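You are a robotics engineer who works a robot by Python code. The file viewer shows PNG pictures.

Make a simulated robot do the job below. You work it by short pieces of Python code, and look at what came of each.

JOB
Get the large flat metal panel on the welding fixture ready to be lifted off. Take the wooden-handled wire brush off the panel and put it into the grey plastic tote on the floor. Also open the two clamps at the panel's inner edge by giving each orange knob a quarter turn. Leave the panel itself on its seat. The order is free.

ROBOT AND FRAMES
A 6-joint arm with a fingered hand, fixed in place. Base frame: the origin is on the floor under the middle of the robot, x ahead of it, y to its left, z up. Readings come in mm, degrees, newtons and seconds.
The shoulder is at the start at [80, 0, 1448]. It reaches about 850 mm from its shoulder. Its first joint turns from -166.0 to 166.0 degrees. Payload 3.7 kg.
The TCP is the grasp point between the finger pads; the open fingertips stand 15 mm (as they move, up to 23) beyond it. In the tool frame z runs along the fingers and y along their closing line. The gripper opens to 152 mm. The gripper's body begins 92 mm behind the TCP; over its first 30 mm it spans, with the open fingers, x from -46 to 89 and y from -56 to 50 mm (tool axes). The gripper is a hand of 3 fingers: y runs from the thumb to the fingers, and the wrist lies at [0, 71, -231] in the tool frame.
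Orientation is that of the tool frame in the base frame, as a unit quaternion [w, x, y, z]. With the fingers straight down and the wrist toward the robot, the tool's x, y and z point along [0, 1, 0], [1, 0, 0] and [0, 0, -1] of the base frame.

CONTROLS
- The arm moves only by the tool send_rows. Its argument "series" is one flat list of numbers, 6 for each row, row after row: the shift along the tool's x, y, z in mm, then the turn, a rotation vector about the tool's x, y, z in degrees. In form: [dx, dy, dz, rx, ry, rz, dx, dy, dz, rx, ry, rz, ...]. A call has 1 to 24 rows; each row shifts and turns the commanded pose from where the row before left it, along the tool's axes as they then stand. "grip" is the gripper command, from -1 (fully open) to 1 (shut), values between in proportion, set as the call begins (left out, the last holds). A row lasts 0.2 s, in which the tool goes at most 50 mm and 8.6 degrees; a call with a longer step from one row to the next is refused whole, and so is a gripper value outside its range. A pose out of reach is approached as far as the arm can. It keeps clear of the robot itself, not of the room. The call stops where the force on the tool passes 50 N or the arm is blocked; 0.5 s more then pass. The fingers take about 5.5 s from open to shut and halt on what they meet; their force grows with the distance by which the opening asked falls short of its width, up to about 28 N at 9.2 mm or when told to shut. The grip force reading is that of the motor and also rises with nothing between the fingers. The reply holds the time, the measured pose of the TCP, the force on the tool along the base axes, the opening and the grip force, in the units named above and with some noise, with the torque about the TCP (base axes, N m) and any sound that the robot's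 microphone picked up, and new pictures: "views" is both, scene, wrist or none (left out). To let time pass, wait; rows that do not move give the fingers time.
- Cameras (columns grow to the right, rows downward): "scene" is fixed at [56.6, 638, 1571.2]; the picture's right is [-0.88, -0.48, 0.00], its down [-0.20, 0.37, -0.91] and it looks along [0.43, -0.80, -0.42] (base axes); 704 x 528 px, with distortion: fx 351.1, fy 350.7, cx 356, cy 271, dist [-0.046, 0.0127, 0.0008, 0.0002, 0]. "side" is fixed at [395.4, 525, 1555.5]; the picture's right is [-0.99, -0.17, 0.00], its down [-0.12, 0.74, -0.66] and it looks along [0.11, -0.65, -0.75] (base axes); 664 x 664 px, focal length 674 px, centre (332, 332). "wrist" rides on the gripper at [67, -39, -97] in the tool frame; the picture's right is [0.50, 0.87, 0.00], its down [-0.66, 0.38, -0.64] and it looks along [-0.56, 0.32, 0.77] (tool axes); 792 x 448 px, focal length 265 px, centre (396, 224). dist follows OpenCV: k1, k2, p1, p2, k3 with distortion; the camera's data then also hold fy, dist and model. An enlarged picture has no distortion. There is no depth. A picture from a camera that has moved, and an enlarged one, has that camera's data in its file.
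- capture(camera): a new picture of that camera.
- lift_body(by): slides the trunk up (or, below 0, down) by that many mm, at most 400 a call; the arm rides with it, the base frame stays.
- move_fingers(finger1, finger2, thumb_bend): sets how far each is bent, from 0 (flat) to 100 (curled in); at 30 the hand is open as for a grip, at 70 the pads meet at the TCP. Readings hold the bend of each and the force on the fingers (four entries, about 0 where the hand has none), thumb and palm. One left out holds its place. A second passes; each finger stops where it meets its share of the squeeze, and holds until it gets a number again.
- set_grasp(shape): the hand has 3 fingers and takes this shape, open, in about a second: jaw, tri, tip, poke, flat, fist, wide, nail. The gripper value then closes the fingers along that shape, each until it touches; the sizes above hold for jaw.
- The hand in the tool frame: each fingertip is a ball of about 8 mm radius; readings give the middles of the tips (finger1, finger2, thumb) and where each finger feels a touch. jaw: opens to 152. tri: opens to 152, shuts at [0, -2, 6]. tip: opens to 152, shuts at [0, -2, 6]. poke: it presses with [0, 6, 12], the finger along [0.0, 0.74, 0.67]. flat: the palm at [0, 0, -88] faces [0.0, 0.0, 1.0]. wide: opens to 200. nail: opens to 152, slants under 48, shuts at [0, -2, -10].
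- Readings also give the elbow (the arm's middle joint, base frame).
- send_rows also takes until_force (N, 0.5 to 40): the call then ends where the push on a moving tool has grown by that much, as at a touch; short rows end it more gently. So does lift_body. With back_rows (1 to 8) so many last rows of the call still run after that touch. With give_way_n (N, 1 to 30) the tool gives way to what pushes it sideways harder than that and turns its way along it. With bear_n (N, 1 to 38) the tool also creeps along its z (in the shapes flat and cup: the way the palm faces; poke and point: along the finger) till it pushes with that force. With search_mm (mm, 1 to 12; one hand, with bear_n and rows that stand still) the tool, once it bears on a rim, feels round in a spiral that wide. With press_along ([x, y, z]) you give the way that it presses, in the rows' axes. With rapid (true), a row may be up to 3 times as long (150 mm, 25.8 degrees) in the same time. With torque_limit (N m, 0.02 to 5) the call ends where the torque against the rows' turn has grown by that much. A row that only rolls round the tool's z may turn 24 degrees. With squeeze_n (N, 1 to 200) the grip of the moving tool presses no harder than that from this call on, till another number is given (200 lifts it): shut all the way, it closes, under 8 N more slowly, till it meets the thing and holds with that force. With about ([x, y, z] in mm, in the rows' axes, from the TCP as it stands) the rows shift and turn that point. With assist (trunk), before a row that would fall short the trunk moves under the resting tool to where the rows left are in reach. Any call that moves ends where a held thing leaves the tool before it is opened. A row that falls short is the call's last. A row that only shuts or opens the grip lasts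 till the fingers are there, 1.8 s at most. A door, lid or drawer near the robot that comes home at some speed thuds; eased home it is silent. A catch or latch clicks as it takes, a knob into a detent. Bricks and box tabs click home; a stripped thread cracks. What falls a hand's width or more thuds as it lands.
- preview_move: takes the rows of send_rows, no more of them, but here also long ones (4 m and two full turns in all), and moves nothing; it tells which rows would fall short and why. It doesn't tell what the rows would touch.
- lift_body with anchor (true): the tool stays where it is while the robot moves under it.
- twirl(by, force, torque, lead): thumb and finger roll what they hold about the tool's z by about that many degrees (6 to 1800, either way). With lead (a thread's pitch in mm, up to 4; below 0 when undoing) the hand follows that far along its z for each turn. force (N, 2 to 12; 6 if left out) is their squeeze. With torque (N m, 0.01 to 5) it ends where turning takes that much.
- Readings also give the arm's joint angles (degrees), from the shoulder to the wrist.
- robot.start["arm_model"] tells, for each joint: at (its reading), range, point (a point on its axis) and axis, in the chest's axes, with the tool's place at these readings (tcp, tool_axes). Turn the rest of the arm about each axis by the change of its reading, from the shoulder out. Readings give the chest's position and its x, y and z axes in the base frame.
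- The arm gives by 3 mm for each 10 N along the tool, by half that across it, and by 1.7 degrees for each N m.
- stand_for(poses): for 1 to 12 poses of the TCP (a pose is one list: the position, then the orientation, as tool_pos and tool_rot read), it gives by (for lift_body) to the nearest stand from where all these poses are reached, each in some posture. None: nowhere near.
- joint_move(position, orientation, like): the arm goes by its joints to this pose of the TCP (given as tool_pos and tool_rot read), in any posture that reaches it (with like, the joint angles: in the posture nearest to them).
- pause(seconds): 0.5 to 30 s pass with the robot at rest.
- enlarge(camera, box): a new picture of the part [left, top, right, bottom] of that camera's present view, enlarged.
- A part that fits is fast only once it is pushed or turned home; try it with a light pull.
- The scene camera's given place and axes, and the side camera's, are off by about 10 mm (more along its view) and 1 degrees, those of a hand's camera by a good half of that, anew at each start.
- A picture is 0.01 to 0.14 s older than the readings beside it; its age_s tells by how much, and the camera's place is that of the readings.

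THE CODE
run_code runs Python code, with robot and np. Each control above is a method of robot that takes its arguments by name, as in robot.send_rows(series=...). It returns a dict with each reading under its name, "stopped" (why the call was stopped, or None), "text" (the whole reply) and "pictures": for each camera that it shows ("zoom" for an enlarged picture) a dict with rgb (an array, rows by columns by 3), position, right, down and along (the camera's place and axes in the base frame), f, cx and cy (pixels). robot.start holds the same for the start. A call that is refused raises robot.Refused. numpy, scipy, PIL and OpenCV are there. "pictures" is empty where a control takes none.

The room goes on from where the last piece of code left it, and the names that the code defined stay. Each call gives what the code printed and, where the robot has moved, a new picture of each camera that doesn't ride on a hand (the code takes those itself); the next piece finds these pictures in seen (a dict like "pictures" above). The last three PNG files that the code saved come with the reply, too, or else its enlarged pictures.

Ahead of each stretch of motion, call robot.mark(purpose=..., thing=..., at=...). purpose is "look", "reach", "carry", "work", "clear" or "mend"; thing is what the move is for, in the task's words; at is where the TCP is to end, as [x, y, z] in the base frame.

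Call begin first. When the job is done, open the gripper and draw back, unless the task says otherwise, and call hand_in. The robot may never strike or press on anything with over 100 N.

Request:
begin()

```text
The code runs in /workdir/runs/start0.
t: 0.0
tool_pos: [499.3, -185.8, 923.3]
tool_rot: [0.0, 0.707, 0.707, 0.0]
wrist_force: [-0.1, 0.1, -0.5]
moment: [0.03, 0.04, 0.0]
width: 151.7
gripper_force: 0.0
shape: jaw
bend: [30.0, 30.0, 30.0]
finger forces: [0.0, 0.1, 0.0, 0.0, 0.1, 0.0]
fingertips: [[73.4, 42.8, 5.5], [-72.9, 42.1, 6.2], [-0.2, -84.3, 5.4]]
joint angles: [20.7, 47.5, 0.0, 30.3, -14.5, -115.2, -22.4]
elbow: [338.5, -96.8, 1242.9]
trunk travel left (down, up): [-808.0, 32.0]
chest position: [0.7, -0.7, 1447.5]
chest axes: [[1.0, 0.0, 0.0], [0.0, 1.0, 0.0001], [0.0, -0.0001, 1.0]]
at 0 s; pictures: scene, side
```

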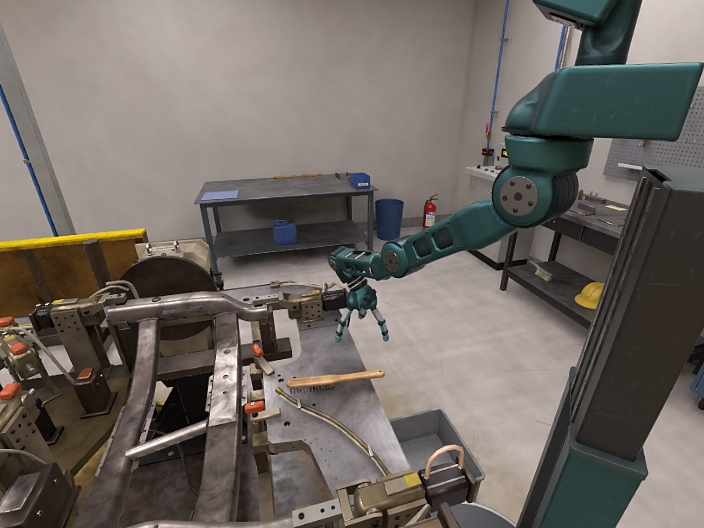

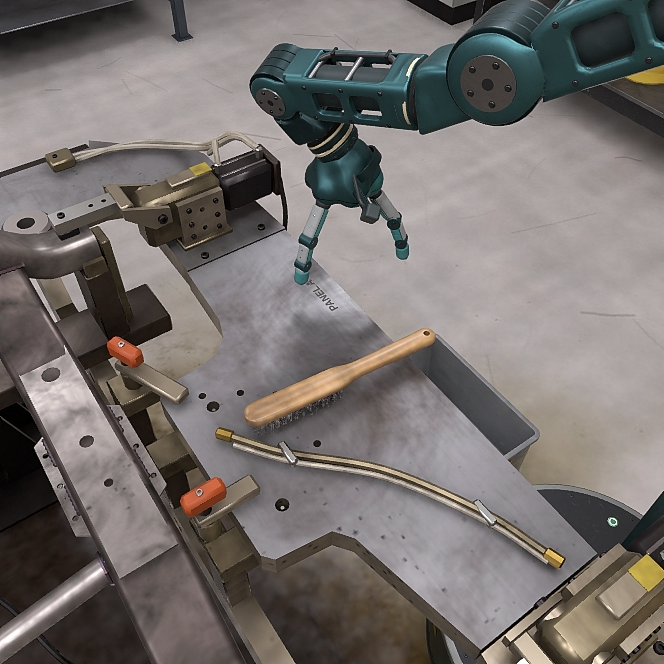

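```python
from PIL import Image
import json
print(robot.start.keys())
print(robot.start["arm_model"])
P={}
for c in ["scene","side","wrist"]:
    r=robot.capture(camera=c)
    p=r["pictures"][c]; P[c]=p
    print(c,{k:v for k,v in p.items() if k!="rgb"})
    Image.fromarray(p["rgb"]).save(f"{c}0.png")
```

```text
dict_keys(['stopped', 'text', 't', 'tool_pos', 'tool_rot', 'wrist_force', 'moment', 'width', 'gripper_force', 'shape', 'bend', 'finger forces', 'fingertips', 'joint angles', 'elbow', 'trunk travel left (down, up)', 'chest position', 'chest axes', 'pictures', 'arm_model'])
{'at': [20.68, 47.49, 0.0, 30.27, -14.53, -115.17, -22.42], 'range': [[-164.0, 164.0], [-66.0, 124.0], [0.0, 0.0], [2.0, 147.0], [-164.0, 164.0], [-115.0, 55.0], [-172.0, 172.0]], 'point': [[79.9, 0.1, 98.3], [79.9, 0.1, 0.1], [150.6, -26.6, -69.1], [337.5, -97.1, -204.7], [407.1, -123.4, -256.7], [569.8, -184.8, -294.5], [524.8, -184.8, -348.1]], 'axis': [[0.0, -0.0001, -1.0], [-0.3531, -0.9356, 0.0], [0.0, 0.0, 0.0], [-0.3531, -0.9356, 0.0], [0.9143, -0.3451, -0.212], [-0.2921, -0.9244, 0.2452], [-0.6428, -0.0001, -0.7661]], 'slides': [False, False, False, False, False, False, False], 'tcp': [499.1, -184.8, -525.0], 'tool_axes': [[-0.0001, 1.0, -0.0001], [1.0, 0.0001, 0.0], [0.0, -0.0001, -1.0]]}
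scene {'position': array([  56.6,  638. , 1571.2]), 'right': array([-0.8788, -0.4771,  0.    ]), 'down': array([-0.1986,  0.3658, -0.9093]), 'along': array([ 0.4338, -0.7991, -0.4162]), 'f': 351.1, 'cx': 356.0, 'cy': 271.0, 'fy': 350.7, 'dist': array([-0.046 ,  0.0127,  0.0008,  0.0002,  0.    ]), 'model': 'radial', 'age_s': 0.04}
side {'position': array([ 395.4,  525. , 1555.5]), 'right': array([-0.9862, -0.1654,  0.    ]), 'down': array([-0.1247,  0.7434, -0.6572]), 'along': array([ 0.1087, -0.6481, -0.7537]), 'f': 674.1, 'cx': 332.0, 'cy': 332.0, 'age_s': 0.03}
wrist {'position': array([ 459.7, -116.9, 1020.2]), 'right': array([0.8656, 0.5007, 0.0014]), 'down': array([ 0.3824, -0.663 ,  0.6435]), 'along': array([ 0.3231, -0.5566, -0.7654]), 'f': 265.1, 'cx': 396.0, 'cy': 224.0, 'age_s': 0.027}
at 0 s; pictures: scene0.png, side0.png, wrist0.png
```

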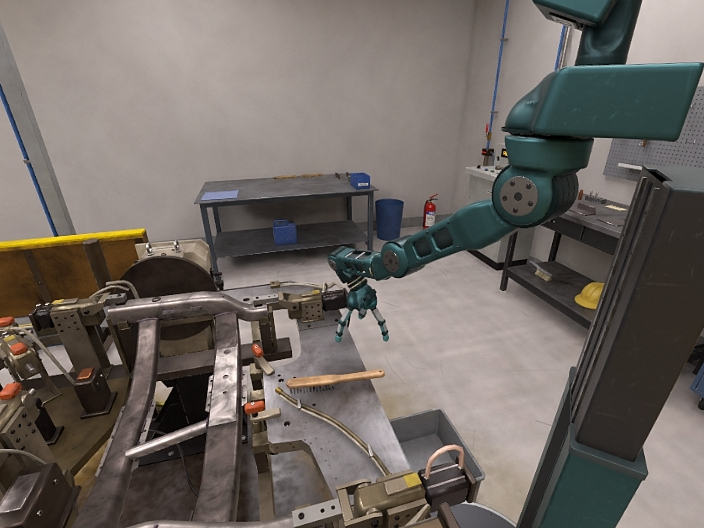

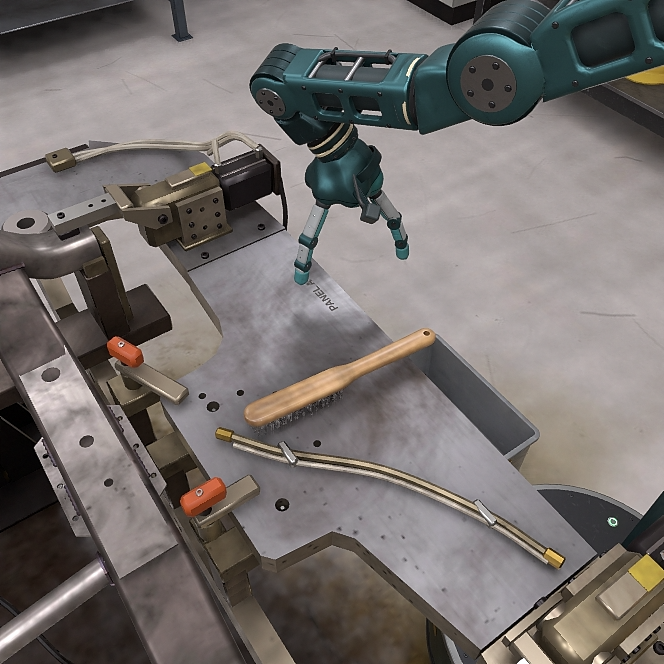

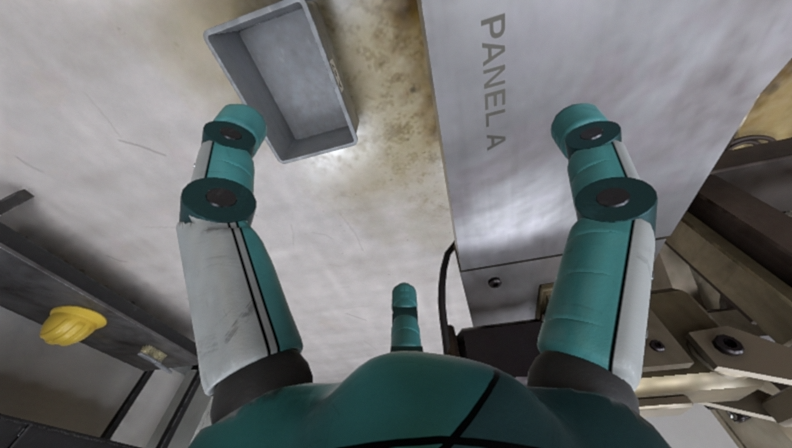

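```python
Z={}
def zoom(cam,box,name):
    r=robot.enlarge(camera=cam,box=box)
    p=r["pictures"]["zoom"]; Z[name]=p
    Image.fromarray(p["rgb"]).save(name+".png")
    print(name,p["rgb"].shape,{k:v for k,v in p.items() if k!="rgb"})
    return p
zoom("side",[90,310,210,430],"sA")
zoom("side",[160,440,280,560],"sB")
zoom("scene",[220,330,320,430],"cAB")
```

```text
sA (664, 664, 3) {'position': array([ 395.4,  525. , 1555.5]), 'right': array([-0.9862, -0.1654,  0.    ]), 'down': array([-0.1247,  0.7434, -0.6572]), 'along': array([ 0.1087, -0.6481, -0.7537]), 'f': 3730.0, 'cx': 1339.1, 'cy': 121.7, 'age_s': 0.03}
sB (664, 664, 3) {'position': array([ 395.4,  525. , 1555.5]), 'right': array([-0.9862, -0.1654,  0.    ]), 'down': array([-0.1247,  0.7434, -0.6572]), 'along': array([ 0.1087, -0.6481, -0.7537]), 'f': 3730.0, 'cx': 951.7, 'cy': -597.6, 'age_s': 0.03}
cAB (525, 704, 3) {'position': array([  56.6,  638. , 1571.2]), 'right': array([-0.8788, -0.4771,  0.    ]), 'down': array([-0.1986,  0.3658, -0.9093]), 'along': array([ 0.4338, -0.7991, -0.4162]), 'f': 1801.3, 'cx': 798.6, 'cy': -303.7, 'age_s': 0.04}
at 0 s; pictures: sA.png, sB.png, cAB.png
```

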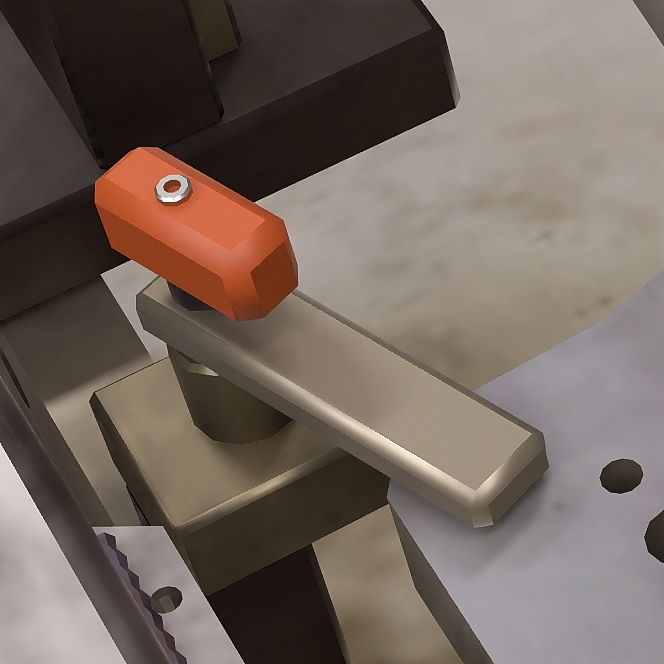

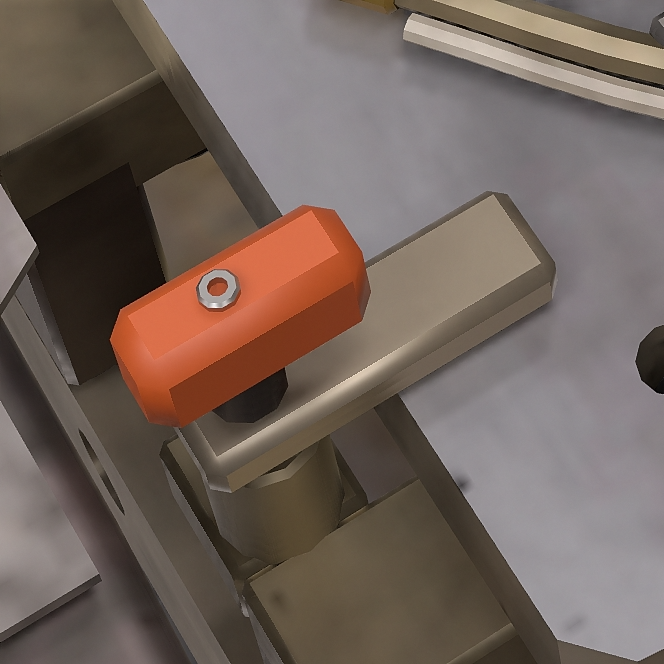

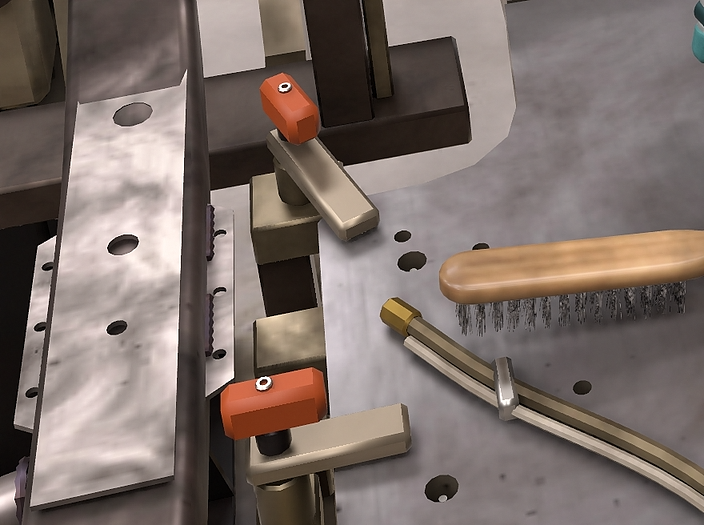

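```python
zoom("side",[230,270,450,490],"sBr")
zoom("scene",[275,300,405,410],"cBr")
zoom("side",[275,150,425,300],"sH")
```

```text
sBr (664, 664, 3) {'position': array([ 395.4,  525. , 1555.5]), 'right': array([-0.9862, -0.1654,  0.    ]), 'down': array([-0.1247,  0.7434, -0.6572]), 'along': array([ 0.1087, -0.6481, -0.7537]), 'f': 2034.6, 'cx': 307.9, 'cy': 187.1, 'age_s': 0.03}
cBr (525, 704, 3) {'position': array([  56.6,  638. , 1571.2]), 'right': array([-0.8788, -0.4771,  0.    ]), 'down': array([-0.1986,  0.3658, -0.9093]), 'along': array([ 0.4338, -0.7991, -0.4162]), 'f': 1656.6, 'cx': 428.2, 'cy': -137.2, 'age_s': 0.04}
sH (664, 664, 3) {'position': array([ 395.4,  525. , 1555.5]), 'right': array([-0.9862, -0.1654,  0.    ]), 'down': array([-0.1247,  0.7434, -0.6572]), 'along': array([ 0.1087, -0.6481, -0.7537]), 'f': 2984.0, 'cx': 252.3, 'cy': 805.7, 'age_s': 0.03}
at 0 s; pictures: sBr.png, cBr.png, sH.png
```

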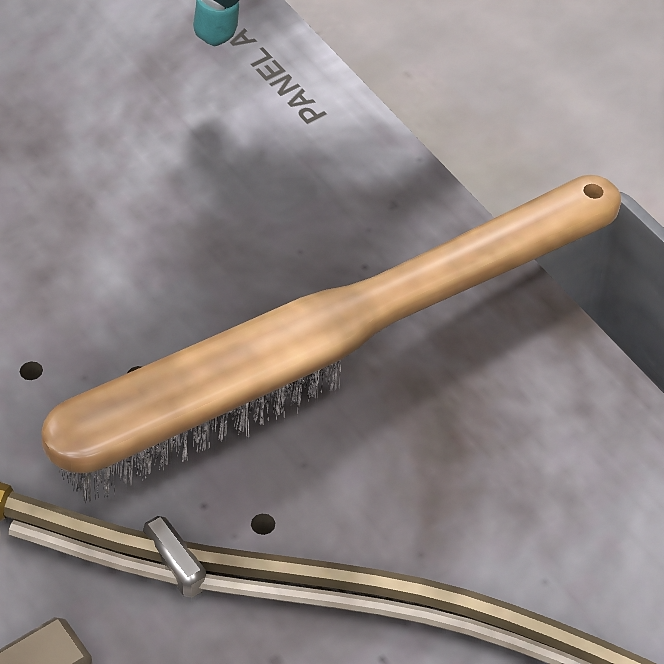

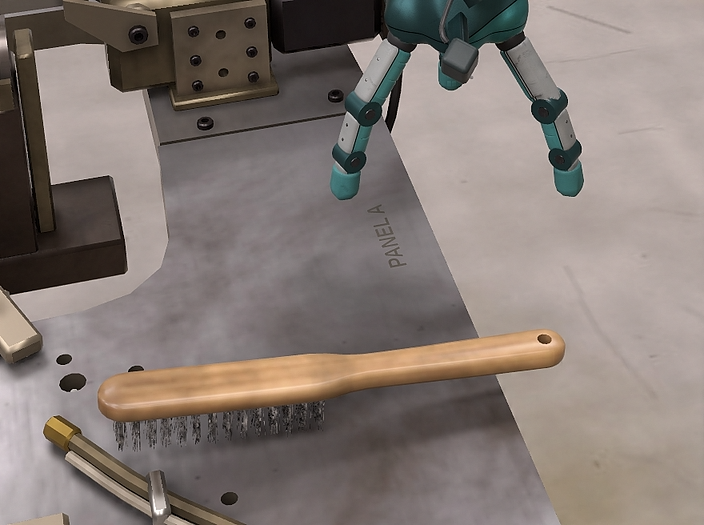

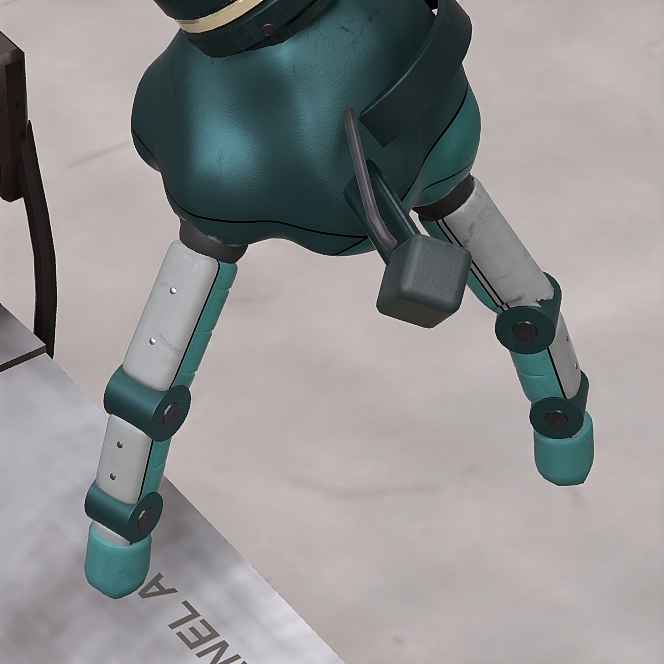

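```python
import cv2
from scipy.spatial.transform import Rotation as Rot
np.set_printoptions(precision=1,suppress=True)
def ray(p,u,v):
    if 'dist' in p and p.get('dist') is not None:
        K=np.array([[p['f'],0,p['cx']],[0,p.get('fy',p['f']),p['cy']],[0,0,1]])
        x,y=cv2.undistortPoints(np.array([[[u,v]]],float),K,np.array(p['dist']))[0,0]
    else:
        x=(u-p['cx'])/p['f'];y=(v-p['cy'])/p['f']
    d=x*np.array(p['right'])+y*np.array(p['down'])+np.array(p['along'])
    return np.array(p['position'],float),d/np.linalg.norm(d)
def tri(*obs):
    A=np.zeros((3,3));b=np.zeros(3);rs=[]
    for p,u,v in obs:
        o,d=ray(p,u,v);M=np.eye(3)-np.outer(d,d);A+=M;b+=M@o;rs.append((o,M))
    X=np.linalg.solve(A,b)
    return X,[round(float(np.linalg.norm(M@(X-o))),1) for o,M in rs]
def onz(p,u,v,z):
    o,d=ray(p,u,v);return o+d*(z-o[2])/d[2]
def proj(p,X):
    d=np.array(X,float)-p['position'];z=d@p['along'];x=d@p['right']/z;y=d@p['down']/z
    if p.get('dist') is not None:
        k1,k2,p1,p2,k3=p['dist'];r2=x*x+y*y;s=1+k1*r2+k2*r2*r2
        x,y=x*s+2*p1*x*y+p2*(r2+2*x*x),y*s+p1*(r2+2*y*y)+2*p2*x*y
    return np.array([p['cx']+p['f']*x,p['cy']+p.get('fy',p['f'])*y])
def RM(q): return Rot.from_quat([q[1],q[2],q[3],q[0]]).as_matrix()
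def QU(R):
    q=Rot.from_matrix(R).as_quat();return [q[3],q[0],q[1],q[2]]
s=robot.start;R0=RM(s['tool_rot']);T0=np.array(s['tool_pos'])
for f in s['fingertips']:
    X=T0+R0@np.array(f);print(X,proj(Z['sH'],X),proj(Z['cBr'],X),proj(P['wrist'],X))
print('cam',proj(Z['sH'],P['wrist']['position']),proj(Z['cBr'],P['wrist']['position']))
print('f1',tri((Z['sH'],116,568),(Z['cBr'],344,186)))
print('th',tri((Z['sH'],565,458),(Z['cBr'],569,183)))
print('knobA',tri((Z['sA'],173,187),(Z['cAB'],284.5,87)))
print('knobB',tri((Z['sB'],218,288),(Z['cAB'],264,383)))
print('hole1',tri((Z['sA'],621,476),(Z['cAB'],402.5,236)))
print('hole2',tri((Z['sBr'],263,523.5),(Z['cAB'],582,387)))
print('hole2',tri((Z['sBr'],263,523.5),(Z['cBr'],229,498)))
print('brush hole',tri((Z['sBr'],593,191),(Z['cBr'],544,339)))
print('brush tip',tri((Z['sBr'],45,440),(Z['cBr'],99,396)))
print('P',tri((Z['sBr'],325,113),(Z['cBr'],406,266),(P['wrist'],482,21)))
```

```text
[ 542.1 -112.4  917.8] [123.6 566.1] [323.1 204.5] [585.9 127.3]
[ 541.4 -258.7  917.1] [209.7 267.5] [430.6  98.3] [395.4 308.8]
[ 415.  -186.   917.9] [563.1 451.6] [547.5 200.7] [205.7 127.9]
cam [406.7 324. ] [437.9 100.9]
f1 (array([ 545.3, -133.2,  908.7]), [9.4, 9.4])
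th (array([ 412.2, -203.1,  912.2]), [9.4, 9.4])
knobA (array([743. ,  24.2, 913.3]), [9.5, 9.5])
knobB (array([582.5, 209.6, 923.9]), [10.2, 10.2])
hole1 (array([635. ,  54.2, 868.8]), [10.3, 10.3])
hole2 (array([479.7, 101.2, 873.3]), [10.1, 10.1])
hole2 (array([479.7, 101.2, 873.3]), [10.1, 10.1])
brush hole (array([367. , -65.7, 903.3]), [9.3, 9.3])
brush tip (array([564.1, 101.9, 910.1]), [9.1, 9.1])
P (array([ 488.8, -106.6,  885.6]), [8.6, 11.5, 4.4])
at 0 s; pictures: none, as the robot has not moved
```

```python
zoom("scene",[370,390,510,528],"cT")
zoom("side",[400,310,664,574],"sT")
zoom("wrist",[180,0,420,180],"wT")
```

```text
cT (525, 704, 3) {'position': array([  56.6,  638. , 1571.2]), 'right': array([-0.9, -0.5,  0. ]), 'down': array([-0.2,  0.4, -0.9]), 'along': array([ 0.4, -0.8, -0.4]), 'f': 1275.5, 'cx': 39.1, 'cy': -434.7, 'age_s': 0.04}
sT (664, 664, 3) {'position': array([ 395.4,  525. , 1555.5]), 'right': array([-1. , -0.2,  0. ]), 'down': array([-0.1,  0.7, -0.7]), 'along': array([ 0.1, -0.6, -0.8]), 'f': 1695.5, 'cx': -171.0, 'cy': 55.3, 'age_s': 0.03}
wT (448, 792, 3) {'position': array([ 459.7, -116.9, 1020.2]), 'right': array([0.9, 0.5, 0. ]), 'down': array([ 0.4, -0.7,  0.6]), 'along': array([ 0.3, -0.6, -0.8]), 'f': 659.9, 'cx': 634.9, 'cy': 557.5, 'age_s': 0.027}
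at 0 s; pictures: cT.png, sT.png, wT.png
```

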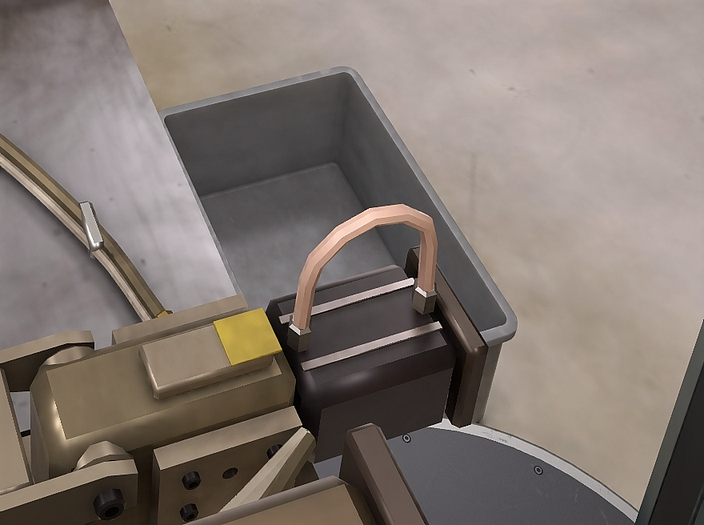

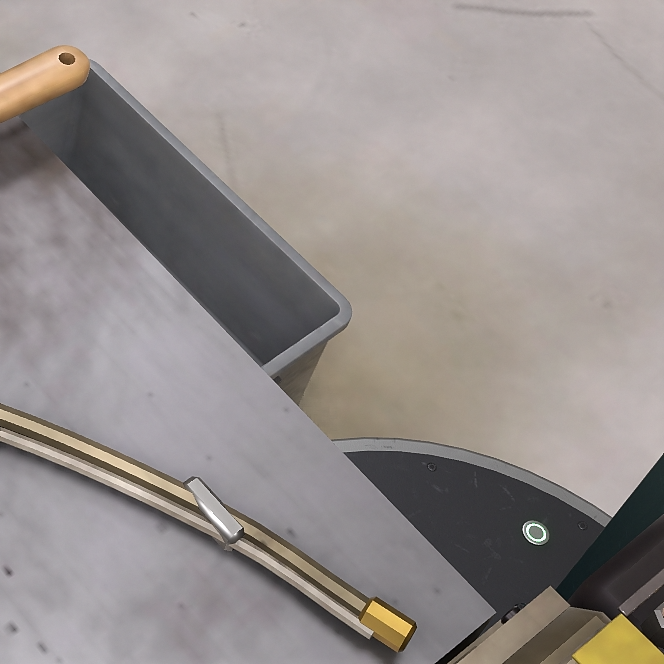

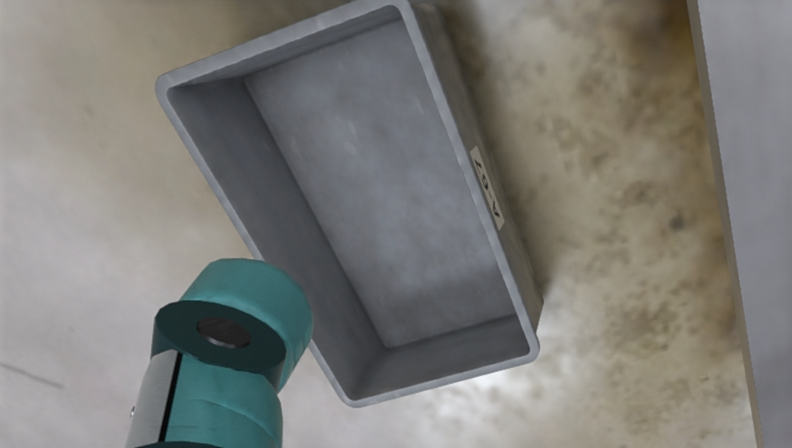

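```python
zoom("side",[140,130,300,290],"sU")
zoom("wrist",[420,200,792,448],"wU")
zoom("wrist",[400,0,700,200],"wP")
```

```text
sU (664, 664, 3) {'position': array([ 395.4,  525. , 1555.5]), 'right': array([-1. , -0.2,  0. ]), 'down': array([-0.1,  0.7, -0.7]), 'along': array([ 0.1, -0.6, -0.8]), 'f': 2797.5, 'cx': 796.8, 'cy': 838.3, 'age_s': 0.03}
wU (448, 792, 3) {'position': array([ 459.7, -116.9, 1020.2]), 'right': array([0.9, 0.5, 0. ]), 'down': array([ 0.4, -0.7,  0.6]), 'along': array([ 0.3, -0.6, -0.8]), 'f': 478.9, 'cx': 76.6, 'cy': 43.4, 'age_s': 0.027}
wP (448, 792, 3) {'position': array([ 459.7, -116.9, 1020.2]), 'right': array([0.9, 0.5, 0. ]), 'down': array([ 0.4, -0.7,  0.6]), 'along': array([ 0.3, -0.6, -0.8]), 'f': 593.9, 'cx': 51.0, 'cy': 501.8, 'age_s': 0.027}
at 0 s; pictures: sU.png, wU.png, wP.png
```

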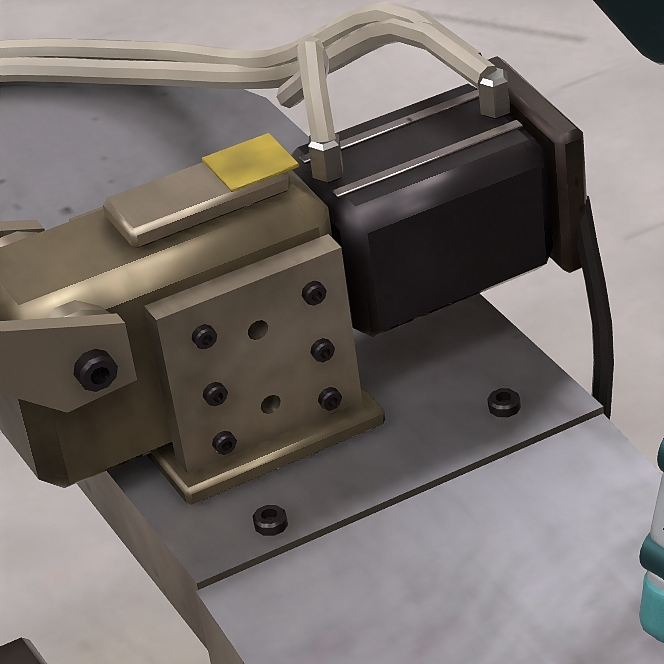

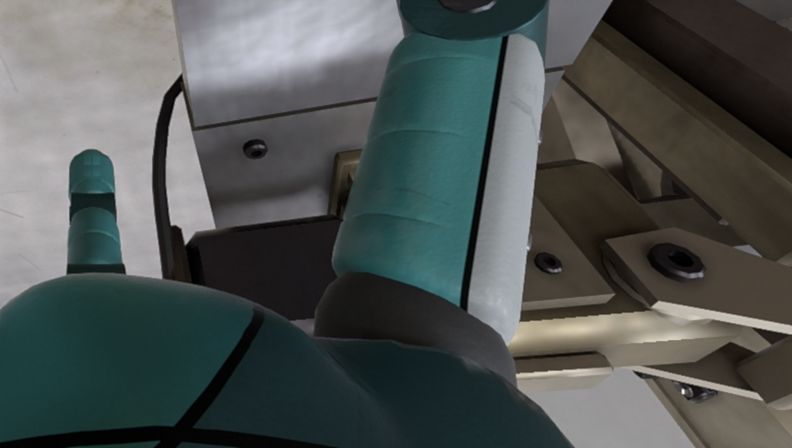

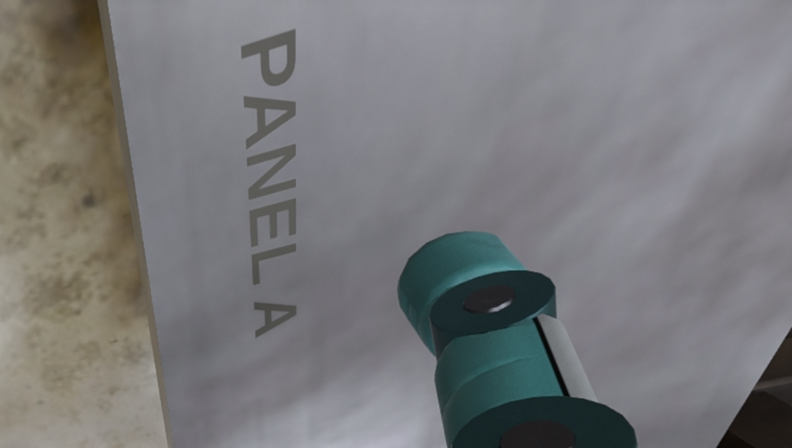

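```python
from scipy.optimize import least_squares
def camof(n): return {'s':'side','c':'scene','w':'wrist'}[n[0]]
Z['w0']=P['wrist'];Z['s0']=P['side'];Z['c0']=P['scene']
OBS={
'knobA':[('sA',173,187),('cAB',284.5,87)],
'knobB':[('sB',218,288),('cAB',264,383)],
'hole1':[('sA',621,476),('cAB',402.5,236)],
'hole2':[('sBr',263,523.5),('cAB',582,387)],
'hole3':[('s0',282,505),('cAB',441,488)],
'bhole':[('sBr',593,191),('cBr',544,339)],
'screw1':[('sU',504,397),('cBr',336,94),('wU',256,150)],
'screw2':[('sU',269,515),('cBr',205,121)],
'pivot':[('sU',97,371),('cBr',138,35),('wU',680,261)],
'pc1':[('sU',604,412),('wU',192,127)],
'pc2':[('sU',198,589),('cBr',160,145)],
'P':[('sBr',326,113),('cBr',406,266),('wP',241,46)],
't1':[('wT',158,78),('sT',351,316),('cT',517,333)],
't2':[('wT',351,407),('cT',352,67)],
't3':[('wT',538,358),('cT',158,112)],
'f1':[('sH',116,570),('cBr',344,186),('w0',575,127)],
'th':[('sH',565,459),('cBr',569,183),('w0',243,127)],
'f2':[('cBr',451,77),('w0',403.5,295)],
}
KN={'f1':T0+R0@np.array(s['fingertips'][0]),'f2':T0+R0@np.array(s['fingertips'][1]),'th':T0+R0@np.array(s['fingertips'][2])}
PLANE=['hole1','hole2','hole3','P','pc1','pc2']
SIG={'t1':3,'t2':3,'t3':4,'f1':2,'f2':2,'th':2}
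CAL={c:np.zeros(6) for c in ['side','scene','wrist']}
def fix(p,d):
    B=np.array([p['right'],p['down'],p['along']]).T
    q=dict(p);q['position']=np.array(p['position'])+B@d[:3]
    B2=B@Rot.from_rotvec(np.radians(d[3:])).as_matrix()
    q['right'],q['down'],q['along']=B2.T
    return q
def C(n): return fix(Z[n],CAL[camof(n)])
def BA(verbose=True):
    names=list(OBS);cams=['side','scene','wrist']
    X0=[KN[n] if n in KN else tri(*[(C(a),u,v) for a,u,v in OBS[n]])[0] for n in names]
    x0=np.concatenate([CAL[c] for c in cams]+X0+[[880.]])
    def res(x,det=False):
        cal={c:x[6*i:6*i+6] for i,c in enumerate(cams)};r=[];D={}
        for c in cams:
            k=0.6 if c=='wrist' else 1
            r+=list(cal[c]/(k*np.array([7,7,14,.7,.7,.7])))
        cache={}
        for i,n in enumerate(names):
            X=x[18+3*i:21+3*i];D[n]=[]
            for a,u,v in OBS[n]:
                if a not in cache: cache[a]=fix(Z[a],cal[camof(a)])
                o,d=ray(cache[a],u,v);e=np.cross(d,X-o);r+=list(e/SIG.get(n,0.8));D[n].append(round(float(np.linalg.norm(e)),1))
            if n in KN: r+=list((X-KN[n])/0.7)
            if n in PLANE: r.append((X[2]-x[-1])/0.7)
        return D if det else np.array(r)
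    o=least_squares(res,x0,loss='soft_l1',f_scale=2)
    cov=np.linalg.inv(o.jac.T@o.jac);sd=np.sqrt(np.diag(cov))
    for i,c in enumerate(cams): CAL[c]=o.x[6*i:6*i+6];print(c,np.round(CAL[c],2).tolist())
    D=res(o.x,True);PT={n:o.x[18+3*i:21+3*i] for i,n in enumerate(names)}
    if verbose:
        for i,n in enumerate(names): print(n,PT[n],sd[18+3*i:21+3*i],D[n])
    print('plane',o.x[-1],'cost',o.cost)
    return PT
PT=BA()
```

```text
side [1.0, -2.41, 13.97, -0.08, 0.08, -0.57]
scene [-1.33, -2.06, 4.28, -0.8, -0.63, 0.21]
wrist [-4.9, 4.87, -15.14, -0.52, -0.33, 0.06]
knobA [728.5  46.8 927.9] [4.  3.6 4.1] [0.2, 0.2]
knobB [577.7 219.  931.4] [2.9 3.6 3.8] [0.1, 0.1]
hole1 [627.6  70.9 879.8] [2.4 2.4 2.3] [0.1, 0.1]
hole2 [478.6 111.8 879.8] [1.8 2.5 2.3] [0.0, 0.0]
hole3 [501.3 193.3 879.7] [2.2 3.  2.3] [0.2, 0.2]
bhole [369.9 -53.1 907.6] [1.6 3.2 3.4] [0.0, 0.0]
screw1 [ 630.9 -242.8  885.1] [2.4 2.9 2.7] [0.4, 0.1, 0.5]
screw2 [ 696.3 -167.3  885.2] [3.4 4.  3.9] [0.0, 0.0]
pivot [ 743.3 -158.   949.6] [3.1 2.2 2.3] [0.2, 0.1, 0.2]
pc1 [ 595.4 -248.4  879.8] [2.  2.7 2.3] [0.3, 0.3]
pc2 [ 711.7 -133.1  879.8] [2.9 2.5 2.3] [0.3, 0.3]
P [ 490.4 -102.1  879.8] [1.2 1.7 2.2] [0.6, 0.5, 0.1]
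t1 [  48.6 -424.7  179.3] [ 5.7  9.4 14.2] [0.4, 0.4, 0.3]
t2 [ 321.1 -710.9  176.1] [ 4.5 17.3 19.5] [0.9, 0.9]
t3 [ 523.1 -504.8  185.5] [ 6.4 15.1 22. ] [0.2, 0.2]
f1 [ 542.1 -112.3  917.7] [0.7 0.7 0.7] [1.4, 0.5, 0.7]
th [ 414.9 -185.8  917.7] [0.7 0.7 0.7] [1.6, 1.0, 0.3]
f2 [ 541.5 -258.8  917.3] [0.7 0.7 0.7] [0.9, 1.0]
plane 879.766701021537 cost 8.23739957788548
at 0 s; pictures: none, as the robot has not moved
```

```python
def ortho(p,z,x0,x1,y0,y1,sc=1.0,step=50):
    W=int((y1-y0)*sc);H=int((x1-x0)*sc)
    yy=y1-np.arange(W)/sc;xx=x1-np.arange(H)/sc
    G=np.stack([np.repeat(xx[:,None],W,1),np.repeat(yy[None],H,0),np.full((H,W),z)],-1)-p['position']
    d=G@p['along'];x=G@p['right']/d;y=G@p['down']/d
    if p.get('dist') is not None:
        k1,k2,p1,p2,k3=p['dist'];r2=x*x+y*y;s_=1+k1*r2+k2*r2*r2;x,y=x*s_,y*s_
    im=cv2.remap(p['rgb'],(p['cx']+p['f']*x).astype('f4'),(p['cy']+p['f']*y).astype('f4'),cv2.INTER_CUBIC)
    for X in range(int(np.ceil(x0/step)*step),int(x1),step):
        r=int((x1-X)*sc);cv2.line(im,(0,r),(W,r),(0,160,0),1);cv2.putText(im,str(X),(2,r-2),0,0.4,(255,255,0),1)
    for Y in range(int(np.ceil(y0/step)*step),int(y1),step):
        c=int((y1-Y)*sc);cv2.line(im,(c,0),(c,H),(0,160,0),1);cv2.putText(im,str(Y),(c+2,12),0,0.4,(255,255,0),1)
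    return im
Image.fromarray(ortho(C('s0'),880,150,850,-300,450,1.3)).save('o880.png')
def T(*o): 
    X,e=tri(*[(C(a),u,v) for a,u,v in o]);return X,e
print('barA top corners',T(('sA',531,432),('cAB',372,207)),T(('sA',477,488),('cAB',343,221)))
print('barB top corners',T(('sB',493,196),('cAB',401,405)),T(('sB',541,264),('cAB',404,432)))
print('knobA top',[onz(C('sA'),u,v,926) for u,v in [(108,177),(140,150),(268,219),(234,250)]])
print('knobB top',[onz(C('sB'),u,v,929) for u,v in [(129,311),(158,359),(339,252),(310,208)]])
print('knobA corner',T(('sA',234,250),('cAB',295,112)),T(('sA',268,219),('cAB',311,104)))
print('knobB corner',T(('sB',339,252),('cAB',314,387)),T(('sB',158,359),('cAB',231,402)))
print('brush ends',onz(C('sBr'),43,440,912),onz(C('sBr'),618,192,903))
print('brush tip',T(('sBr',46,447),('cBr',100,400)))
print('bristle feet',onz(C('sBr'),88,502,880),onz(C('sBr'),340,388,880),onz(C('cBr'),118,451,880),onz(C('cBr'),324,428,880))
print('edge',[onz(C('s0'),u,v,880) for u,v in [(286,230),(410,357),(598,554),(481,654)]])
print('tote',[onz(C('wT'),u,v,180) for u,v in [(158,78),(351,407),(538,358),(402,-8)]])
print('tote floor',[onz(C('wT'),u,v,5) for u,v in [(243,78),(387,348)]],T(('wT',387,348),('cT',336,162)))
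zoom("scene",[430,440,620,528],"cBase")
```

```text
barA top corners (array([644.7,  73.7, 895.3]), [0.0, 0.0]) (array([651.6,  89.4, 894.7]), [0.0, 0.0])
barB top corners (array([542.6, 170.8, 890.4]), [0.0, 0.0]) (array([529.3, 184.2, 892.2]), [0.1, 0.1])
knobA top [array([744.4,  45. , 926. ]), array([740.6,  36.4, 926. ]), array([706.2,  50. , 926. ]), array([710.2,  59.5, 926. ])]
knobB top [array([592.8, 225.1, 929. ]), array([584.8, 233.2, 929. ]), array([558.8, 207.1, 929. ]), array([566.5, 199.3, 929. ])]
knobA corner (array([711.4,  57.7, 923.8]), [0.2, 0.2]) (array([706.2,  49.9, 926. ]), [0.1, 0.1])
knobB corner (array([559.5, 206.1, 926.5]), [0.3, 0.3]) (array([584.7, 233.2, 929.1]), [0.1, 0.1])
brush ends [562.  110.3 912. ] [359.3 -58.5 903. ]
brush tip (array([559. , 116.1, 916.5]), [0.1, 0.1])
bristle feet [546.2 114.4 880. ] [460.   44.8 880. ] [552.6 113.7 880. ] [460.8  44.  880. ]
edge [array([ 594.2, -246.2,  880. ]), array([386.1, -34. , 880. ]), array([171.8, 189.9, 880. ]), array([286.9, 307.4, 880. ])]
tote [array([  49. , -424.1,  180. ]), array([ 322.3, -707.2,  180. ]), array([ 523.8, -507.2,  180. ]), array([ 251.7, -228.9,  180. ])]
tote floor [array([  60.1, -433.9,    5. ]), array([ 319.5, -693.7,    5. ])] (array([ 320.8, -689.1,   12.6]), [0.4, 0.4])
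cBase (525, 704, 3) {'position': array([  56.6,  638. , 1571.2]), 'right': array([-0.9, -0.5,  0. ]), 'down': array([-0.2,  0.4, -0.9]), 'along': array([ 0.4, -0.8, -0.4]), 'f': 1243.5, 'cx': -265.0, 'cy': -483.2, 'age_s': 0.04}
at 0 s; pictures: o880.png, cBase.png
```

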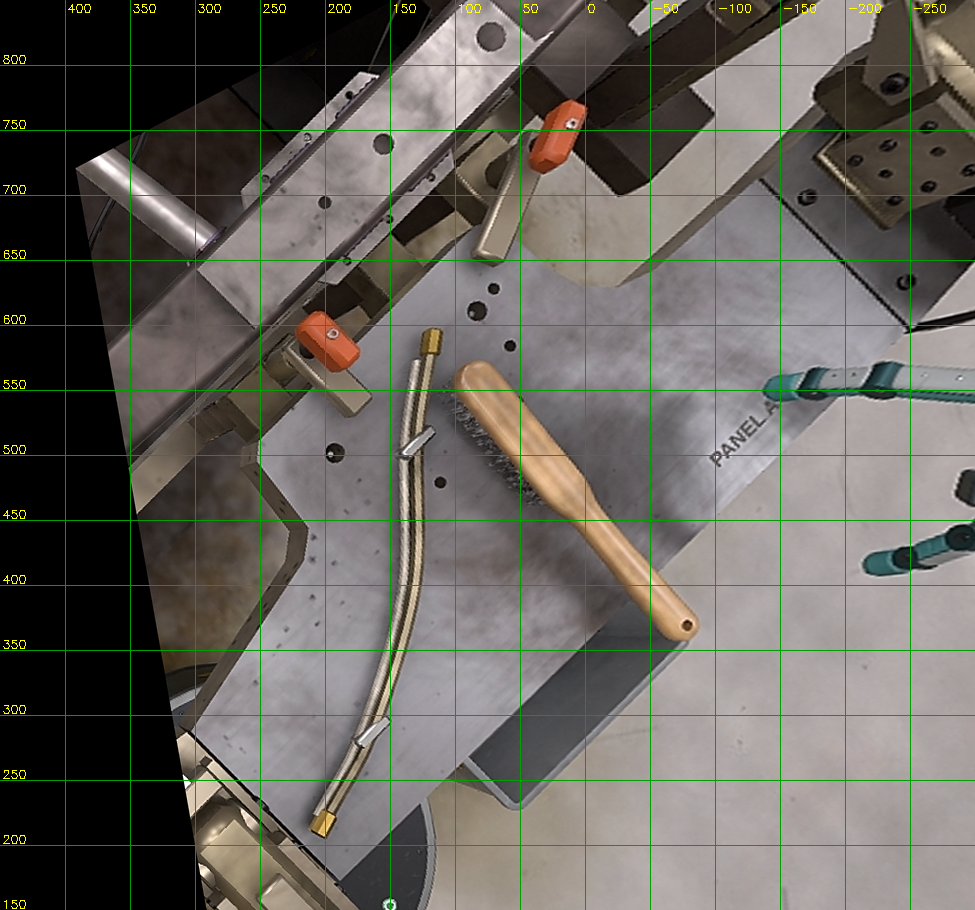

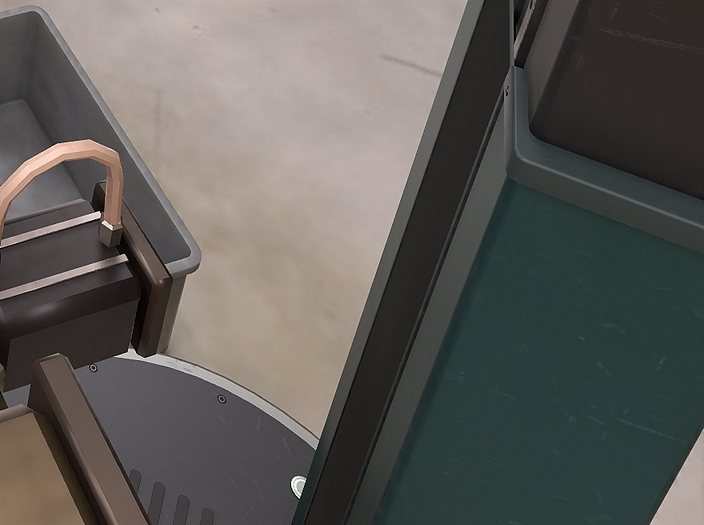

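```python
zoom("side",[0,200,220,420],"sR1")
zoom("side",[0,380,284,664],"sR2")
zoom("scene",[180,280,320,440],"cR")
```

```text
sR1 (664, 664, 3) {'position': array([ 395.4,  525. , 1555.5]), 'right': array([-1. , -0.2,  0. ]), 'down': array([-0.1,  0.7, -0.7]), 'along': array([ 0.1, -0.6, -0.8]), 'f': 2034.6, 'cx': 1002.0, 'cy': 398.4, 'age_s': 0.03}
sR2 (664, 664, 3) {'position': array([ 395.4,  525. , 1555.5]), 'right': array([-1. , -0.2,  0. ]), 'down': array([-0.1,  0.7, -0.7]), 'along': array([ 0.1, -0.6, -0.8]), 'f': 1576.1, 'cx': 776.2, 'cy': -112.2, 'age_s': 0.03}
cR (525, 704, 3) {'position': array([  56.6,  638. , 1571.2]), 'right': array([-0.9, -0.5,  0. ]), 'down': array([-0.2,  0.4, -0.9]), 'along': array([ 0.4, -0.8, -0.4]), 'f': 1127.8, 'cx': 698.1, 'cy': -29.1, 'age_s': 0.04}
at 0 s; pictures: sR1.png, sR2.png, cR.png
```

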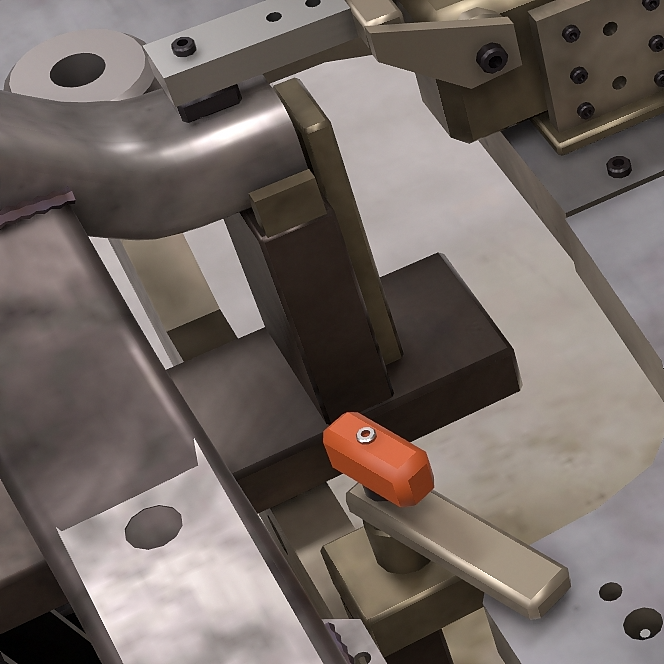

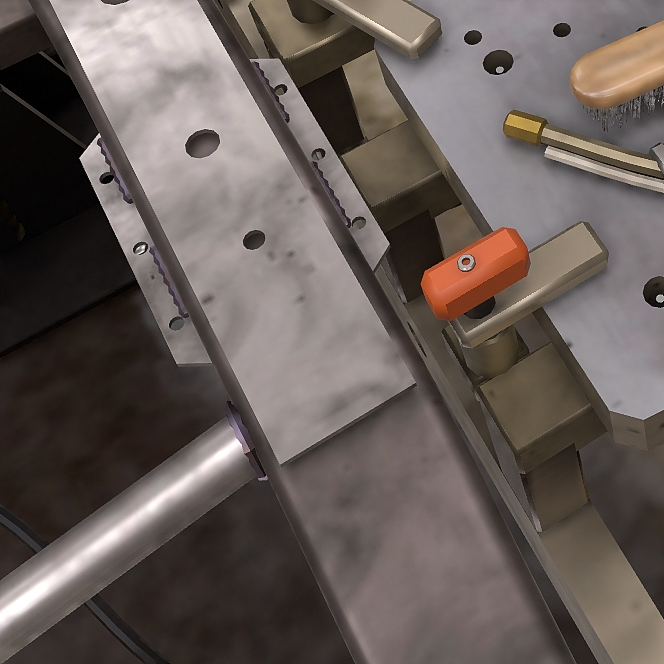

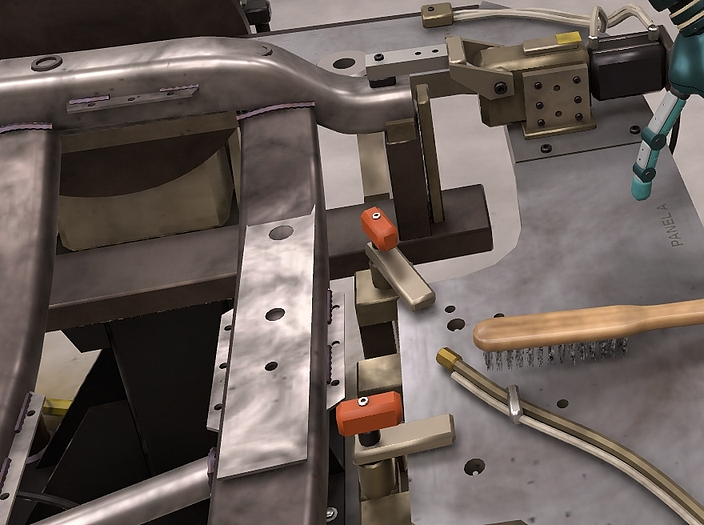

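```python
zoom("side",[464,464,664,664],"sN")
zoom("scene",[440,0,704,260],"cS")
zoom("scene",[310,170,560,350],"cArm")
```

```text
sN (664, 664, 3) {'position': array([ 395.4,  525. , 1555.5]), 'right': array([-1. , -0.2,  0. ]), 'down': array([-0.1,  0.7, -0.7]), 'along': array([ 0.1, -0.6, -0.8]), 'f': 2238.0, 'cx': -438.2, 'cy': -438.2, 'age_s': 0.03}
cS (525, 704, 3) {'position': array([  56.6,  638. , 1571.2]), 'right': array([-0.9, -0.5,  0. ]), 'down': array([-0.2,  0.4, -0.9]), 'along': array([ 0.4, -0.8, -0.4]), 'f': 675.3, 'cx': -30.3, 'cy': 545.9, 'age_s': 0.04}
cArm (525, 704, 3) {'position': array([  56.6,  638. , 1571.2]), 'right': array([-0.9, -0.5,  0. ]), 'down': array([-0.2,  0.4, -0.9]), 'along': array([ 0.4, -0.8, -0.4]), 'f': 973.3, 'cx': 128.1, 'cy': 293.9, 'age_s': 0.04}
at 0 s; pictures: sN.png, cS.png, cArm.png
```

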